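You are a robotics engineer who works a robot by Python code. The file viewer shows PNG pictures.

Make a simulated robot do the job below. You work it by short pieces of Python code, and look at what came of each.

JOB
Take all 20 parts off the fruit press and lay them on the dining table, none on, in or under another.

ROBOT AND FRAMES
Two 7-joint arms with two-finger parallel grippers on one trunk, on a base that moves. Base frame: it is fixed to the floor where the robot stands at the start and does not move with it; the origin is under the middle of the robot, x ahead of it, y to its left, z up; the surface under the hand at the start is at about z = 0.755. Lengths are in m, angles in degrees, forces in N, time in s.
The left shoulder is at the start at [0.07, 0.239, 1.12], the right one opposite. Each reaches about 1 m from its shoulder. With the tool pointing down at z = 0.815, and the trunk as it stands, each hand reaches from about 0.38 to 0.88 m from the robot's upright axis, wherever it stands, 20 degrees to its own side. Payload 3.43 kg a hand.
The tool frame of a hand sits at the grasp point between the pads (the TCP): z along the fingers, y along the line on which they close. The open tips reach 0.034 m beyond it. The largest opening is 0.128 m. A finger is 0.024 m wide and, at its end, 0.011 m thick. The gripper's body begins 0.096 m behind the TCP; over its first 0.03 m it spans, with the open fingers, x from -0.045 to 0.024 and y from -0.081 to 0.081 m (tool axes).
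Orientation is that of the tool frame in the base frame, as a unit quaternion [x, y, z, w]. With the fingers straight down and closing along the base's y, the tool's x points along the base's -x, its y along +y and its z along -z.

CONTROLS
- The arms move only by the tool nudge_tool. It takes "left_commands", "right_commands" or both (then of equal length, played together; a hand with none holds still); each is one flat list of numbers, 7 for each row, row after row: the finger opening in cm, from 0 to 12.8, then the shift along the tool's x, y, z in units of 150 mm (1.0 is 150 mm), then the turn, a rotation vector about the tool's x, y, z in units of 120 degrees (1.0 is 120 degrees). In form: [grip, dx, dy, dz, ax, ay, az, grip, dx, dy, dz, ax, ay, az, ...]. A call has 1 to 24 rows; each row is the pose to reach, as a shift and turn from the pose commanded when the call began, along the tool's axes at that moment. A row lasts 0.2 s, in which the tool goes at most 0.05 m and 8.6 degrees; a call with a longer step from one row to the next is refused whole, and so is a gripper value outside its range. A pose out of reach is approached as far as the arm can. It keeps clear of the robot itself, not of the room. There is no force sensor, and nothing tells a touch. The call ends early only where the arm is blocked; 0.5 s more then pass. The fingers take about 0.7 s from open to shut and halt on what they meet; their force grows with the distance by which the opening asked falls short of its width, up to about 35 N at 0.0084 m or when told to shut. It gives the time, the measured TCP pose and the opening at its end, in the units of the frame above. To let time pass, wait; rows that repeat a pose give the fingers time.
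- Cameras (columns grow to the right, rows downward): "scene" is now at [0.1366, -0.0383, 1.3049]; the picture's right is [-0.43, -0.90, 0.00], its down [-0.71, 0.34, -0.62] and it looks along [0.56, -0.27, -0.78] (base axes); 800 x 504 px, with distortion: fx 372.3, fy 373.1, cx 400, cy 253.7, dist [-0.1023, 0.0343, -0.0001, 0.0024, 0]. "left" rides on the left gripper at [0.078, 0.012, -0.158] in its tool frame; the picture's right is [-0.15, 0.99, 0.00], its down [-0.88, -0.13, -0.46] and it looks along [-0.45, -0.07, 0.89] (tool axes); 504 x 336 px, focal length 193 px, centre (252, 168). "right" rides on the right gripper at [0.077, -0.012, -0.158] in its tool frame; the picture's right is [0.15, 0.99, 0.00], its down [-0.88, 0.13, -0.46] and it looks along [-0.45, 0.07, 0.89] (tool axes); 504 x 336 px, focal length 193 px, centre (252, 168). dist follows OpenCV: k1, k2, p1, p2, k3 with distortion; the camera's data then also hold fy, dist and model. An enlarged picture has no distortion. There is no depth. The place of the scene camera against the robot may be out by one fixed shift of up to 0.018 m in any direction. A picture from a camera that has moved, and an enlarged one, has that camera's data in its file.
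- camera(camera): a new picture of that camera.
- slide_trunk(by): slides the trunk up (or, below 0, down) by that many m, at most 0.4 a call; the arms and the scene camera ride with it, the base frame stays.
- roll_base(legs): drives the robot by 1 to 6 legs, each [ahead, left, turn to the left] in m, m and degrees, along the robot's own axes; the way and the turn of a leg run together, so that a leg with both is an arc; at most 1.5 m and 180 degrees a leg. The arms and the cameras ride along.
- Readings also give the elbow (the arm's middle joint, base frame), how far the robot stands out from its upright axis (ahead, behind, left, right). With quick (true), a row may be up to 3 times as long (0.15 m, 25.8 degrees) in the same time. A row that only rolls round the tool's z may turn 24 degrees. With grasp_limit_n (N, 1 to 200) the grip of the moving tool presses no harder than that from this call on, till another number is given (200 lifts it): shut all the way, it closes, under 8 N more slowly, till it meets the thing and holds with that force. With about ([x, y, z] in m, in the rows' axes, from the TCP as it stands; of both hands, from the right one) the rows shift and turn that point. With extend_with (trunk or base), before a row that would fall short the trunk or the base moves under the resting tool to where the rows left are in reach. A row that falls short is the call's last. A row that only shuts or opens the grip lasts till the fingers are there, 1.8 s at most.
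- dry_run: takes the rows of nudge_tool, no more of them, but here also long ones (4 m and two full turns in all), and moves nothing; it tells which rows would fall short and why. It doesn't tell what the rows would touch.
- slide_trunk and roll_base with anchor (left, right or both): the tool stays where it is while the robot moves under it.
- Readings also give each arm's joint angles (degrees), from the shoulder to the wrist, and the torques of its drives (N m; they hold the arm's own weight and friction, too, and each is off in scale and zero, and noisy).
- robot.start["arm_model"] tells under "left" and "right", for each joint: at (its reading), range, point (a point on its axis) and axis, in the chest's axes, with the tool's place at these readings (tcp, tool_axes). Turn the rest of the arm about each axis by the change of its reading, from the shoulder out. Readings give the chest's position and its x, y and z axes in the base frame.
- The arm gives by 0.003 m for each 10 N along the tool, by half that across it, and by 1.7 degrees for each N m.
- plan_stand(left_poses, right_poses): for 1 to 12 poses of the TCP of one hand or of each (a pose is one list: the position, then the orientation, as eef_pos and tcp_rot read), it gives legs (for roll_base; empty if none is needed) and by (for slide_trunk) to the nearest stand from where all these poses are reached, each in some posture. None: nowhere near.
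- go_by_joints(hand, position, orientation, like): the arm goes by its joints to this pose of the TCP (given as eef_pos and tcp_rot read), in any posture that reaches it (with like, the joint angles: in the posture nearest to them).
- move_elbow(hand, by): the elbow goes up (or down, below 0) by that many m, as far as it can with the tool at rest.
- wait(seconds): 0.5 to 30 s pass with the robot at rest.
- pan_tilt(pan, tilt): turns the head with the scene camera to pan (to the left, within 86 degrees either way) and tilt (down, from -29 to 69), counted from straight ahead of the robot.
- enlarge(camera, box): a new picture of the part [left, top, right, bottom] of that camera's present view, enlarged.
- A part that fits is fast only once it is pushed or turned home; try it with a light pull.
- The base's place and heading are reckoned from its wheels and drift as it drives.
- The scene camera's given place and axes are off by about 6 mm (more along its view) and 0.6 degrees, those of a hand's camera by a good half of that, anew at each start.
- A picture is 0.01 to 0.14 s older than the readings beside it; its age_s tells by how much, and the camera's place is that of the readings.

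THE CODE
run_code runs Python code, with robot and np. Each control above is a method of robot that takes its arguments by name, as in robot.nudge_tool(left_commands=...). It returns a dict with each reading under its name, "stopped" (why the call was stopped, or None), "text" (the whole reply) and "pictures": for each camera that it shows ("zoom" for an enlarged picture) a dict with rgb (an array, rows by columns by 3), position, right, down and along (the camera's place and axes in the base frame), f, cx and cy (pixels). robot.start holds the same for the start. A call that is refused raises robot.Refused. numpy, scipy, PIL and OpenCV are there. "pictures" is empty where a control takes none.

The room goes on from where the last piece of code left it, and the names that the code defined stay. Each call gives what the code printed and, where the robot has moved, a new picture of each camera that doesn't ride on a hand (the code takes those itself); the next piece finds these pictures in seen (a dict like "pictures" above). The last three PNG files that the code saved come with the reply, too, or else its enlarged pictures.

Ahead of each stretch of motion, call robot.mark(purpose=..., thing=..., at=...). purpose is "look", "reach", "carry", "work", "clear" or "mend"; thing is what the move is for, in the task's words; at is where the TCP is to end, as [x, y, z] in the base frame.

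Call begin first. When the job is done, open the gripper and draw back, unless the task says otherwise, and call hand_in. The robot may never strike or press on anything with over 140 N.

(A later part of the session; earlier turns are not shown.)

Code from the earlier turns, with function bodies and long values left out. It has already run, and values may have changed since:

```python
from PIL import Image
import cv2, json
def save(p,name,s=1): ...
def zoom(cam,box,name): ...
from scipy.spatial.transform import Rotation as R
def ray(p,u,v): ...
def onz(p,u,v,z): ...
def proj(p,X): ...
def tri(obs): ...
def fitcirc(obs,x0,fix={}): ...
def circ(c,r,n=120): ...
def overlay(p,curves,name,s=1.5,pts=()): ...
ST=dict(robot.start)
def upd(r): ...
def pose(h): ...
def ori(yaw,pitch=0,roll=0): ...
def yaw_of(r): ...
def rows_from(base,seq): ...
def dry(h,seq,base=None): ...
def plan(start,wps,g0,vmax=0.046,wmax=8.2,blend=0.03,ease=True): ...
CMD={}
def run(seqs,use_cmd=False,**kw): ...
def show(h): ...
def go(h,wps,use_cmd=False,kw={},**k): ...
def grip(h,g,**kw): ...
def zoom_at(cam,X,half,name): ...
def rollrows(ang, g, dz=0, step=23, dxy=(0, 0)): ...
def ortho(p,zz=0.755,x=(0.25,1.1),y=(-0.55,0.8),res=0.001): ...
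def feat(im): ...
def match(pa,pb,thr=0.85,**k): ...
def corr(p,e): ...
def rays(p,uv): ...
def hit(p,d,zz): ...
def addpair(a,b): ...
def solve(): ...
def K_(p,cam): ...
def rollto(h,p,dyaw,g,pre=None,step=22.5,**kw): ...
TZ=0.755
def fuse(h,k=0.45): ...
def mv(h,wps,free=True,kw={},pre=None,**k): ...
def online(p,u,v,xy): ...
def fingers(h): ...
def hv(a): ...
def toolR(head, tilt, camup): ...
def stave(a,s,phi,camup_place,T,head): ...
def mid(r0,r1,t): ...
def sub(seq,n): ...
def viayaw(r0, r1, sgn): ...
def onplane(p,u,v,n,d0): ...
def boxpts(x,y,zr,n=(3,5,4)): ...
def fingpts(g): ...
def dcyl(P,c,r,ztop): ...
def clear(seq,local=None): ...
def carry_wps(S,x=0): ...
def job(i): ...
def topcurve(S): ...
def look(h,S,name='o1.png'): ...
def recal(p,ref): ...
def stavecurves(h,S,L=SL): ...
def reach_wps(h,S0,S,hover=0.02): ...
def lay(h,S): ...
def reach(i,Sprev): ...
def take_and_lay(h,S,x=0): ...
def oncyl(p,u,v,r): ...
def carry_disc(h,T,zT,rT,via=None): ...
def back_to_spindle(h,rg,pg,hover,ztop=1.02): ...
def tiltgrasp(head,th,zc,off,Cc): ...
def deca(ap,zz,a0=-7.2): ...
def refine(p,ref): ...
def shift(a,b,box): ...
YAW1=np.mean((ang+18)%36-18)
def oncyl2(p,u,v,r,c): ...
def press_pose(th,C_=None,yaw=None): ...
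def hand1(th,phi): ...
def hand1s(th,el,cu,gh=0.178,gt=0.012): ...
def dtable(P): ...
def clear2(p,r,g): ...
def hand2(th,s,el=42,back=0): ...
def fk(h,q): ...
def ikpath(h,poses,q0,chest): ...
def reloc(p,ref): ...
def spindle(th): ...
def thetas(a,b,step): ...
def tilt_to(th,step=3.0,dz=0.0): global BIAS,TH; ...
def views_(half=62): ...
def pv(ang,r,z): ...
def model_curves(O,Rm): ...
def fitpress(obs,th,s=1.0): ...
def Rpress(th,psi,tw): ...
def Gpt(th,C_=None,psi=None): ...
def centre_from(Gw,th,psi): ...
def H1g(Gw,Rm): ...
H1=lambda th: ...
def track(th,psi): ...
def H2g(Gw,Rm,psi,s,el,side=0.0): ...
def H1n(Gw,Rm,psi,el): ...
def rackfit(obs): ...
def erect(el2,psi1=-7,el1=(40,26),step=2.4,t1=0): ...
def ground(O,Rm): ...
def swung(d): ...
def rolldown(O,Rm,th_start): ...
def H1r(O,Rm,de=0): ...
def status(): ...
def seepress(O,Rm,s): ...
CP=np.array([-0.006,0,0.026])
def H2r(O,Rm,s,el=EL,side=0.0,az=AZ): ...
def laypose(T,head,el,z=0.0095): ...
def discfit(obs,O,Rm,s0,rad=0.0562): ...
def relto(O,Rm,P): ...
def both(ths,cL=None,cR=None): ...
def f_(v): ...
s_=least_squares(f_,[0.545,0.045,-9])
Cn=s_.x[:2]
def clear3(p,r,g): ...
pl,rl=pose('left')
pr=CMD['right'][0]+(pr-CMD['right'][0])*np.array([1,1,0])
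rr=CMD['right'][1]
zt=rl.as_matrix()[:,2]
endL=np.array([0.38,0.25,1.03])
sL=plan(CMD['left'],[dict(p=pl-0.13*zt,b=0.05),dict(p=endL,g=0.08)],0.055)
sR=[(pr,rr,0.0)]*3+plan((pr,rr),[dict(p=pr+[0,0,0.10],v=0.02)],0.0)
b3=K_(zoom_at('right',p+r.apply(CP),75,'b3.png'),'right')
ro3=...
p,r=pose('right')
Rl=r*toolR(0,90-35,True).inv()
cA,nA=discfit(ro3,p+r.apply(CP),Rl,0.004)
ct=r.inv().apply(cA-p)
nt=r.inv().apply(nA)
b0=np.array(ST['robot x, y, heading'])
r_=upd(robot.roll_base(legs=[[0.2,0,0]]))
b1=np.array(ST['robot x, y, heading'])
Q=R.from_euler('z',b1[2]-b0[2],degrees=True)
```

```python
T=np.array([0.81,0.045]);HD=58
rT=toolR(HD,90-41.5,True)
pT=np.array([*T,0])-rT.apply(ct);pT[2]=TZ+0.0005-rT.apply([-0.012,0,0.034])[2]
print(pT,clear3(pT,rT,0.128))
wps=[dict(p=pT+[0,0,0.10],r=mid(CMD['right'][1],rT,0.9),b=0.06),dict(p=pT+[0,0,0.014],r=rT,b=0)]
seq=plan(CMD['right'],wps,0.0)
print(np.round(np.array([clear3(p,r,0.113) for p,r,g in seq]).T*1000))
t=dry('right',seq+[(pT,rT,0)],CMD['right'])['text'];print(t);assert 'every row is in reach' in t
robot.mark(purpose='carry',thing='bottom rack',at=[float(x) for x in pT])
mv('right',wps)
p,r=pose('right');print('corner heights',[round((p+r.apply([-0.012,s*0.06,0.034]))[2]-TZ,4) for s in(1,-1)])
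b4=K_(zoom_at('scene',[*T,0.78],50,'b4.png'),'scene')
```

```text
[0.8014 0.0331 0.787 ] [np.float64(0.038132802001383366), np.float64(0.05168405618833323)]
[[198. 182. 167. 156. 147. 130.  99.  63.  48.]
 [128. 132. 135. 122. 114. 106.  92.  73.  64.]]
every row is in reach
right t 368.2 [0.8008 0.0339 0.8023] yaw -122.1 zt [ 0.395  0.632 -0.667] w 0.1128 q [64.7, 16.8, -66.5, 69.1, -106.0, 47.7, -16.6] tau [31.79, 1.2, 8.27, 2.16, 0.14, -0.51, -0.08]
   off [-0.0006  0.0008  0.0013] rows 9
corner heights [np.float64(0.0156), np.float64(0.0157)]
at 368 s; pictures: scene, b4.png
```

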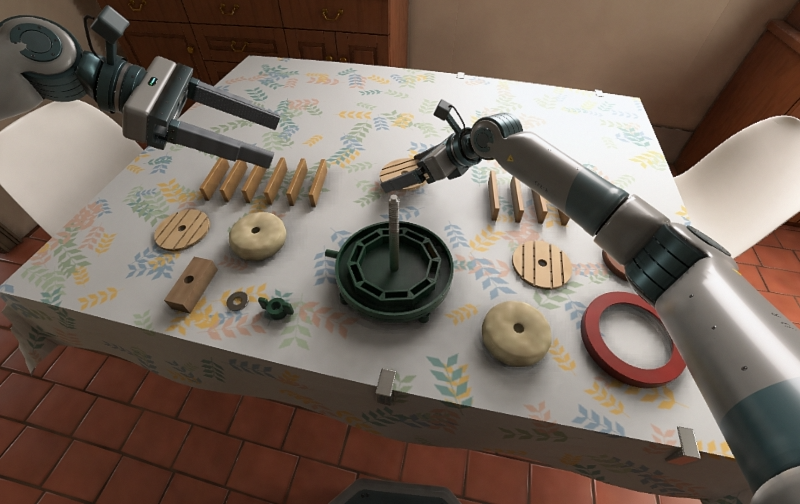

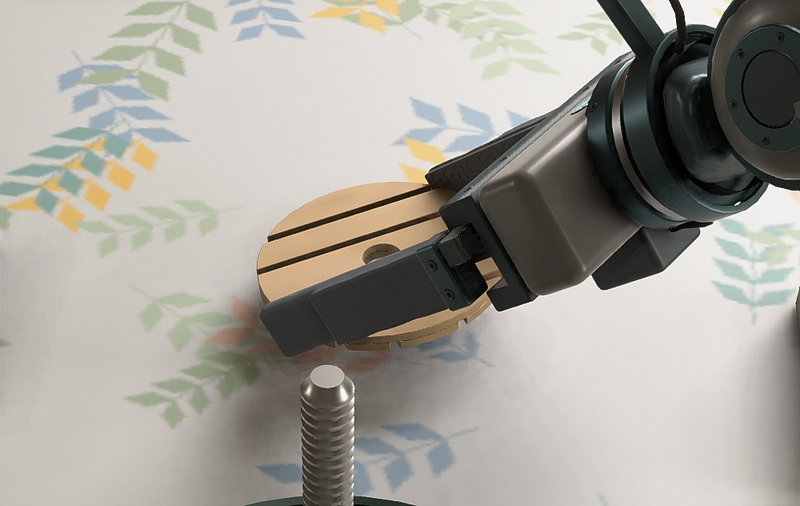

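```python
mv('right',[dict(p=pT,r=rT,v=0.008)])
p,r=pose('right');hs=[round((p+r.apply([-0.012,s*0.06,0.034]))[2]-TZ,4) for s in(1,-1)];print('corner heights',hs)
assert max(hs)<0.004
endR=np.array([0.58,-0.22,1.02])
robot.mark(purpose='clear',thing='bottom rack',at=[float(x) for x in endR])
grip('right',0.128)
assert ST['right_width']>0.123
zt=rT.as_matrix()[:,2]
wps=[dict(p=pT-0.05*zt+[0,0,0.09],b=0.06),dict(p=endR)]
seq=plan(CMD['right'],wps,0.128);print(np.round(np.array([clear3(*s) for s in seq]).T*1000))
t=dry('right',seq,CMD['right'])['text'];print(t);assert 'every row is in reach' in t
mv('right',wps)
a=zoom('scene',[130,130,410,340],'fa.png');b=zoom('scene',[300,130,580,340],'fb.png');c=zoom('scene',[450,150,730,400],'fc.png')
```

```text
right t 369.3 [0.8034 0.0334 0.7871] yaw -122.0 zt [ 0.399  0.638 -0.658] w 0.1128 q [63.4, 16.6, -66.4, 68.0, -105.7, 46.1, -18.4] tau [30.84, 1.19, 7.78, 2.55, 0.02, -0.66, -0.04]
   off [0.002  0.0003 0.0001] rows 3
corner heights [np.float64(0.0008), np.float64(0.0006)]
right t 369.8 [0.8036 0.0331 0.7868] yaw -122.1 zt [ 0.401  0.636 -0.659] w 0.1278 q [63.4, 16.6, -66.4, 67.8, -105.6, 46.1, -18.5] tau [31.51, 0.32, 7.85, 1.82, 0.06, -0.48, -0.07]
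[[ 50.  86. 122. 131. 139. 158. 183. 215. 238. 254. 263.]
 [ 59.  74.  91. 101. 109. 110. 114. 126. 148. 179. 196.]]
every row is in reach
right t 372.6 [ 0.5807 -0.2212  1.0194] yaw -122.0 zt [ 0.4    0.638 -0.658] w 0.1278 q [67.8, 62.6, -51.2, 121.0, -86.8, 62.4, -3.2] tau [19.4, 6.93, 8.8, -2.56, -0.01, -0.48, -0.11]
   off [ 0.0007 -0.0012 -0.0006] rows 11
at 373 s; pictures: scene, fa.png, fb.png, fc.png
```

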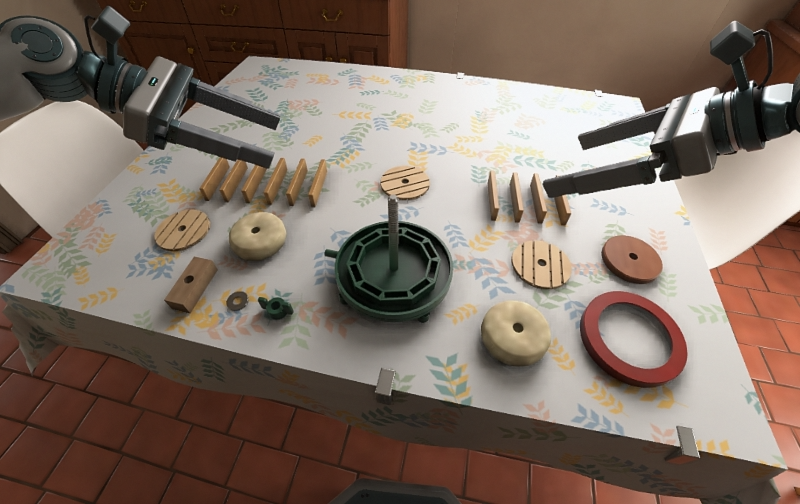

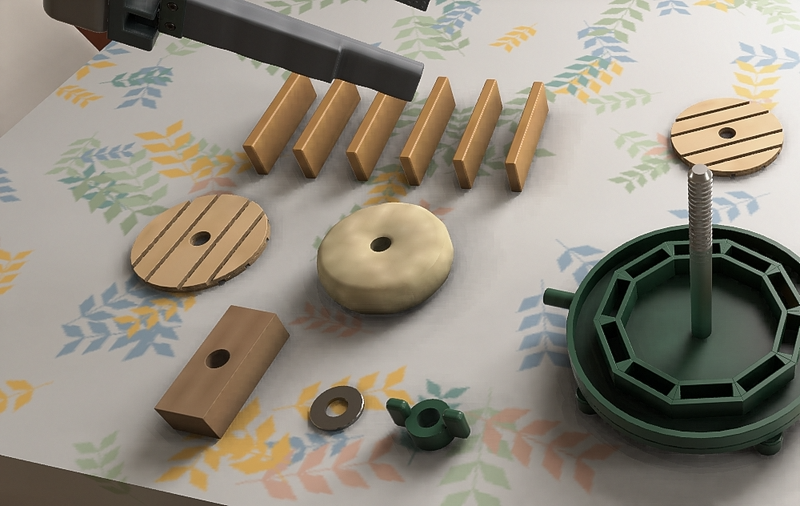

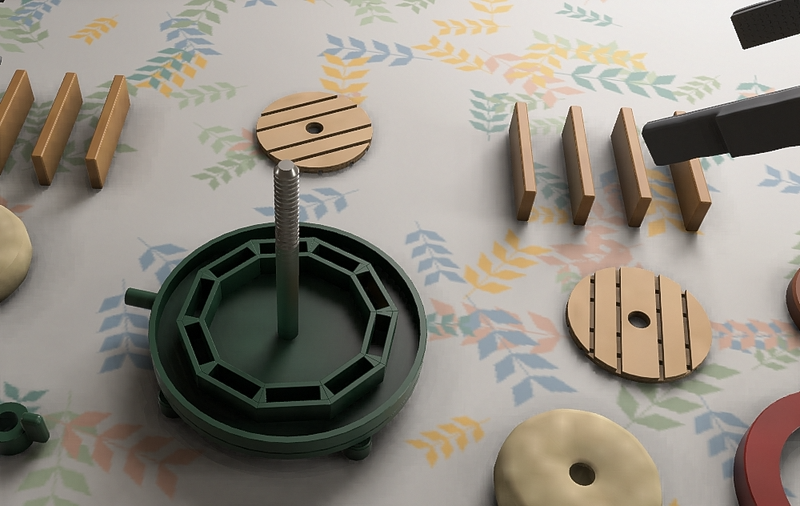

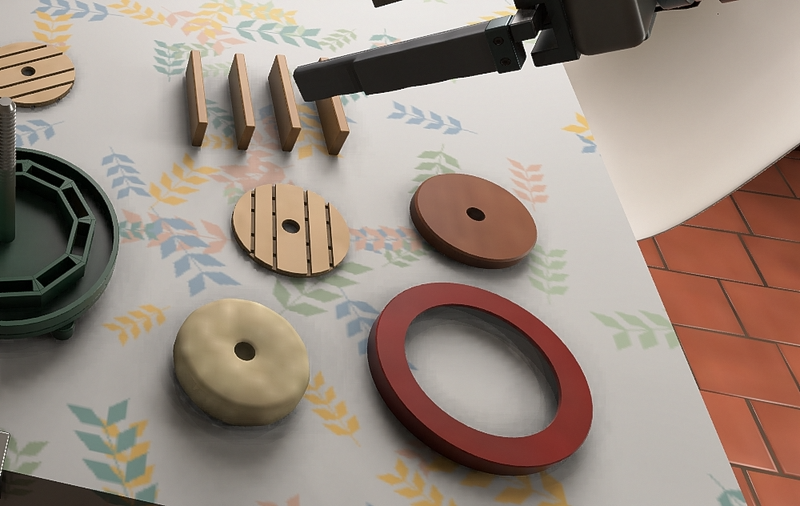

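```python
b4=K_(zoom_at('scene',[Cn[0],Cn[1],0.84],75,'b4.png'),'scene');g=dict(b4);g['rgb']=(255*(b4['rgb']/255.)**0.55).astype(np.uint8)
Rn=R.from_euler('z',s_.x[2]-YAW1,degrees=True)
overlay(g,model_curves(np.array([*Cn,TZ]),Rn)+[circ([0.5606,0.0497,TZ+0.041],0.1045)],'o1.png',1.5)
print(Cn,s_.x[2],'moved by',np.linalg.norm(Cn-np.array([0.5606,0.0497])));status()
```

```text
[0.5457 0.0455] -9.84056396254577 moved by 0.015513749923493672
left t 372.6 [0.5814 0.2487 1.0266] yaw 101.6 zt [ 0.196 -0.843 -0.501] w 0.08 q [96.6, 70.0, -93.7, 107.6, 139.2, -48.8, 120.4] tau [17.24, -3.3, 8.09, -0.64, 0.83, 0.54, 0.12]
   off [-0.0006  0.0001 -0.0006] rot off [0. 0. 0.] elbow [0.244, 0.6289, 1.1354]
right t 372.6 [ 0.5807 -0.2212  1.0194] yaw -122.0 zt [ 0.4    0.638 -0.658] w 0.1278 q [67.8, 62.6, -51.2, 121.0, -86.8, 62.4, -3.2] tau [19.4, 6.93, 8.8, -2.56, -0.01, -0.48, -0.11]
   off [ 0.0002 -0.0004 -0.0002] rot off [ 0. -0. -0.] elbow [0.274, -0.608, 1.0539]
at 373 s; pictures: b4.png, o1.png
```

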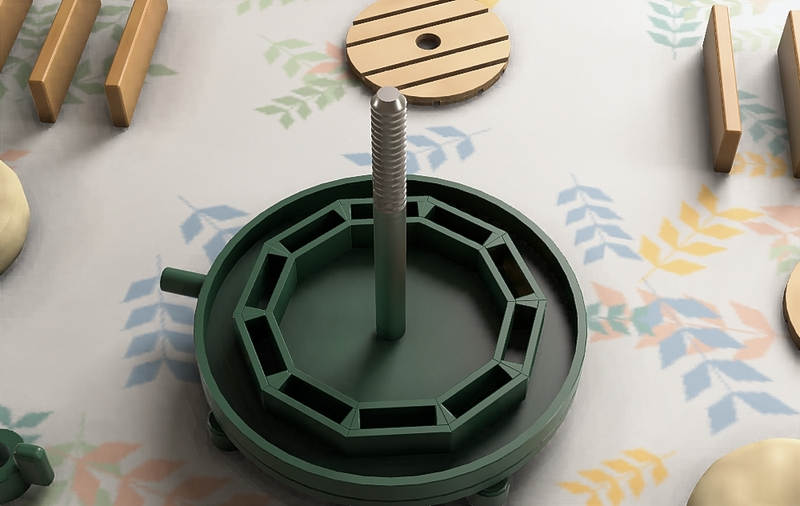

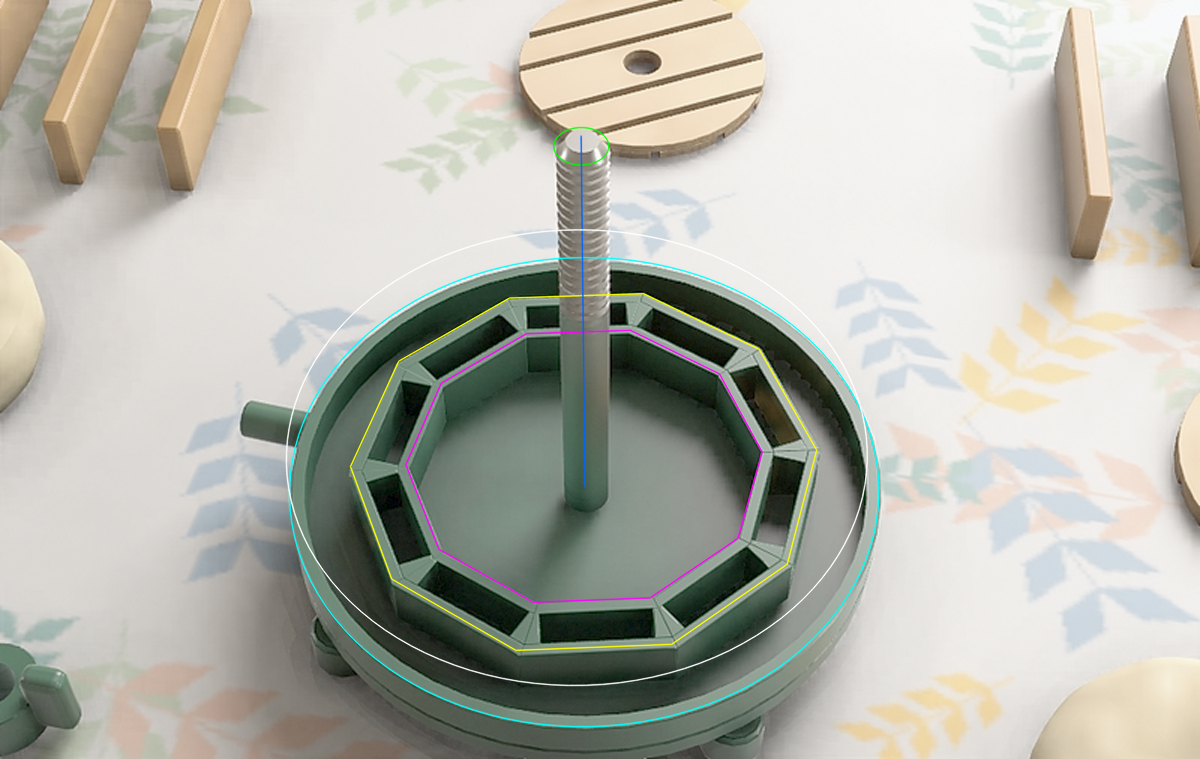

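Request:
hand_in()

```text
Handed in.
```

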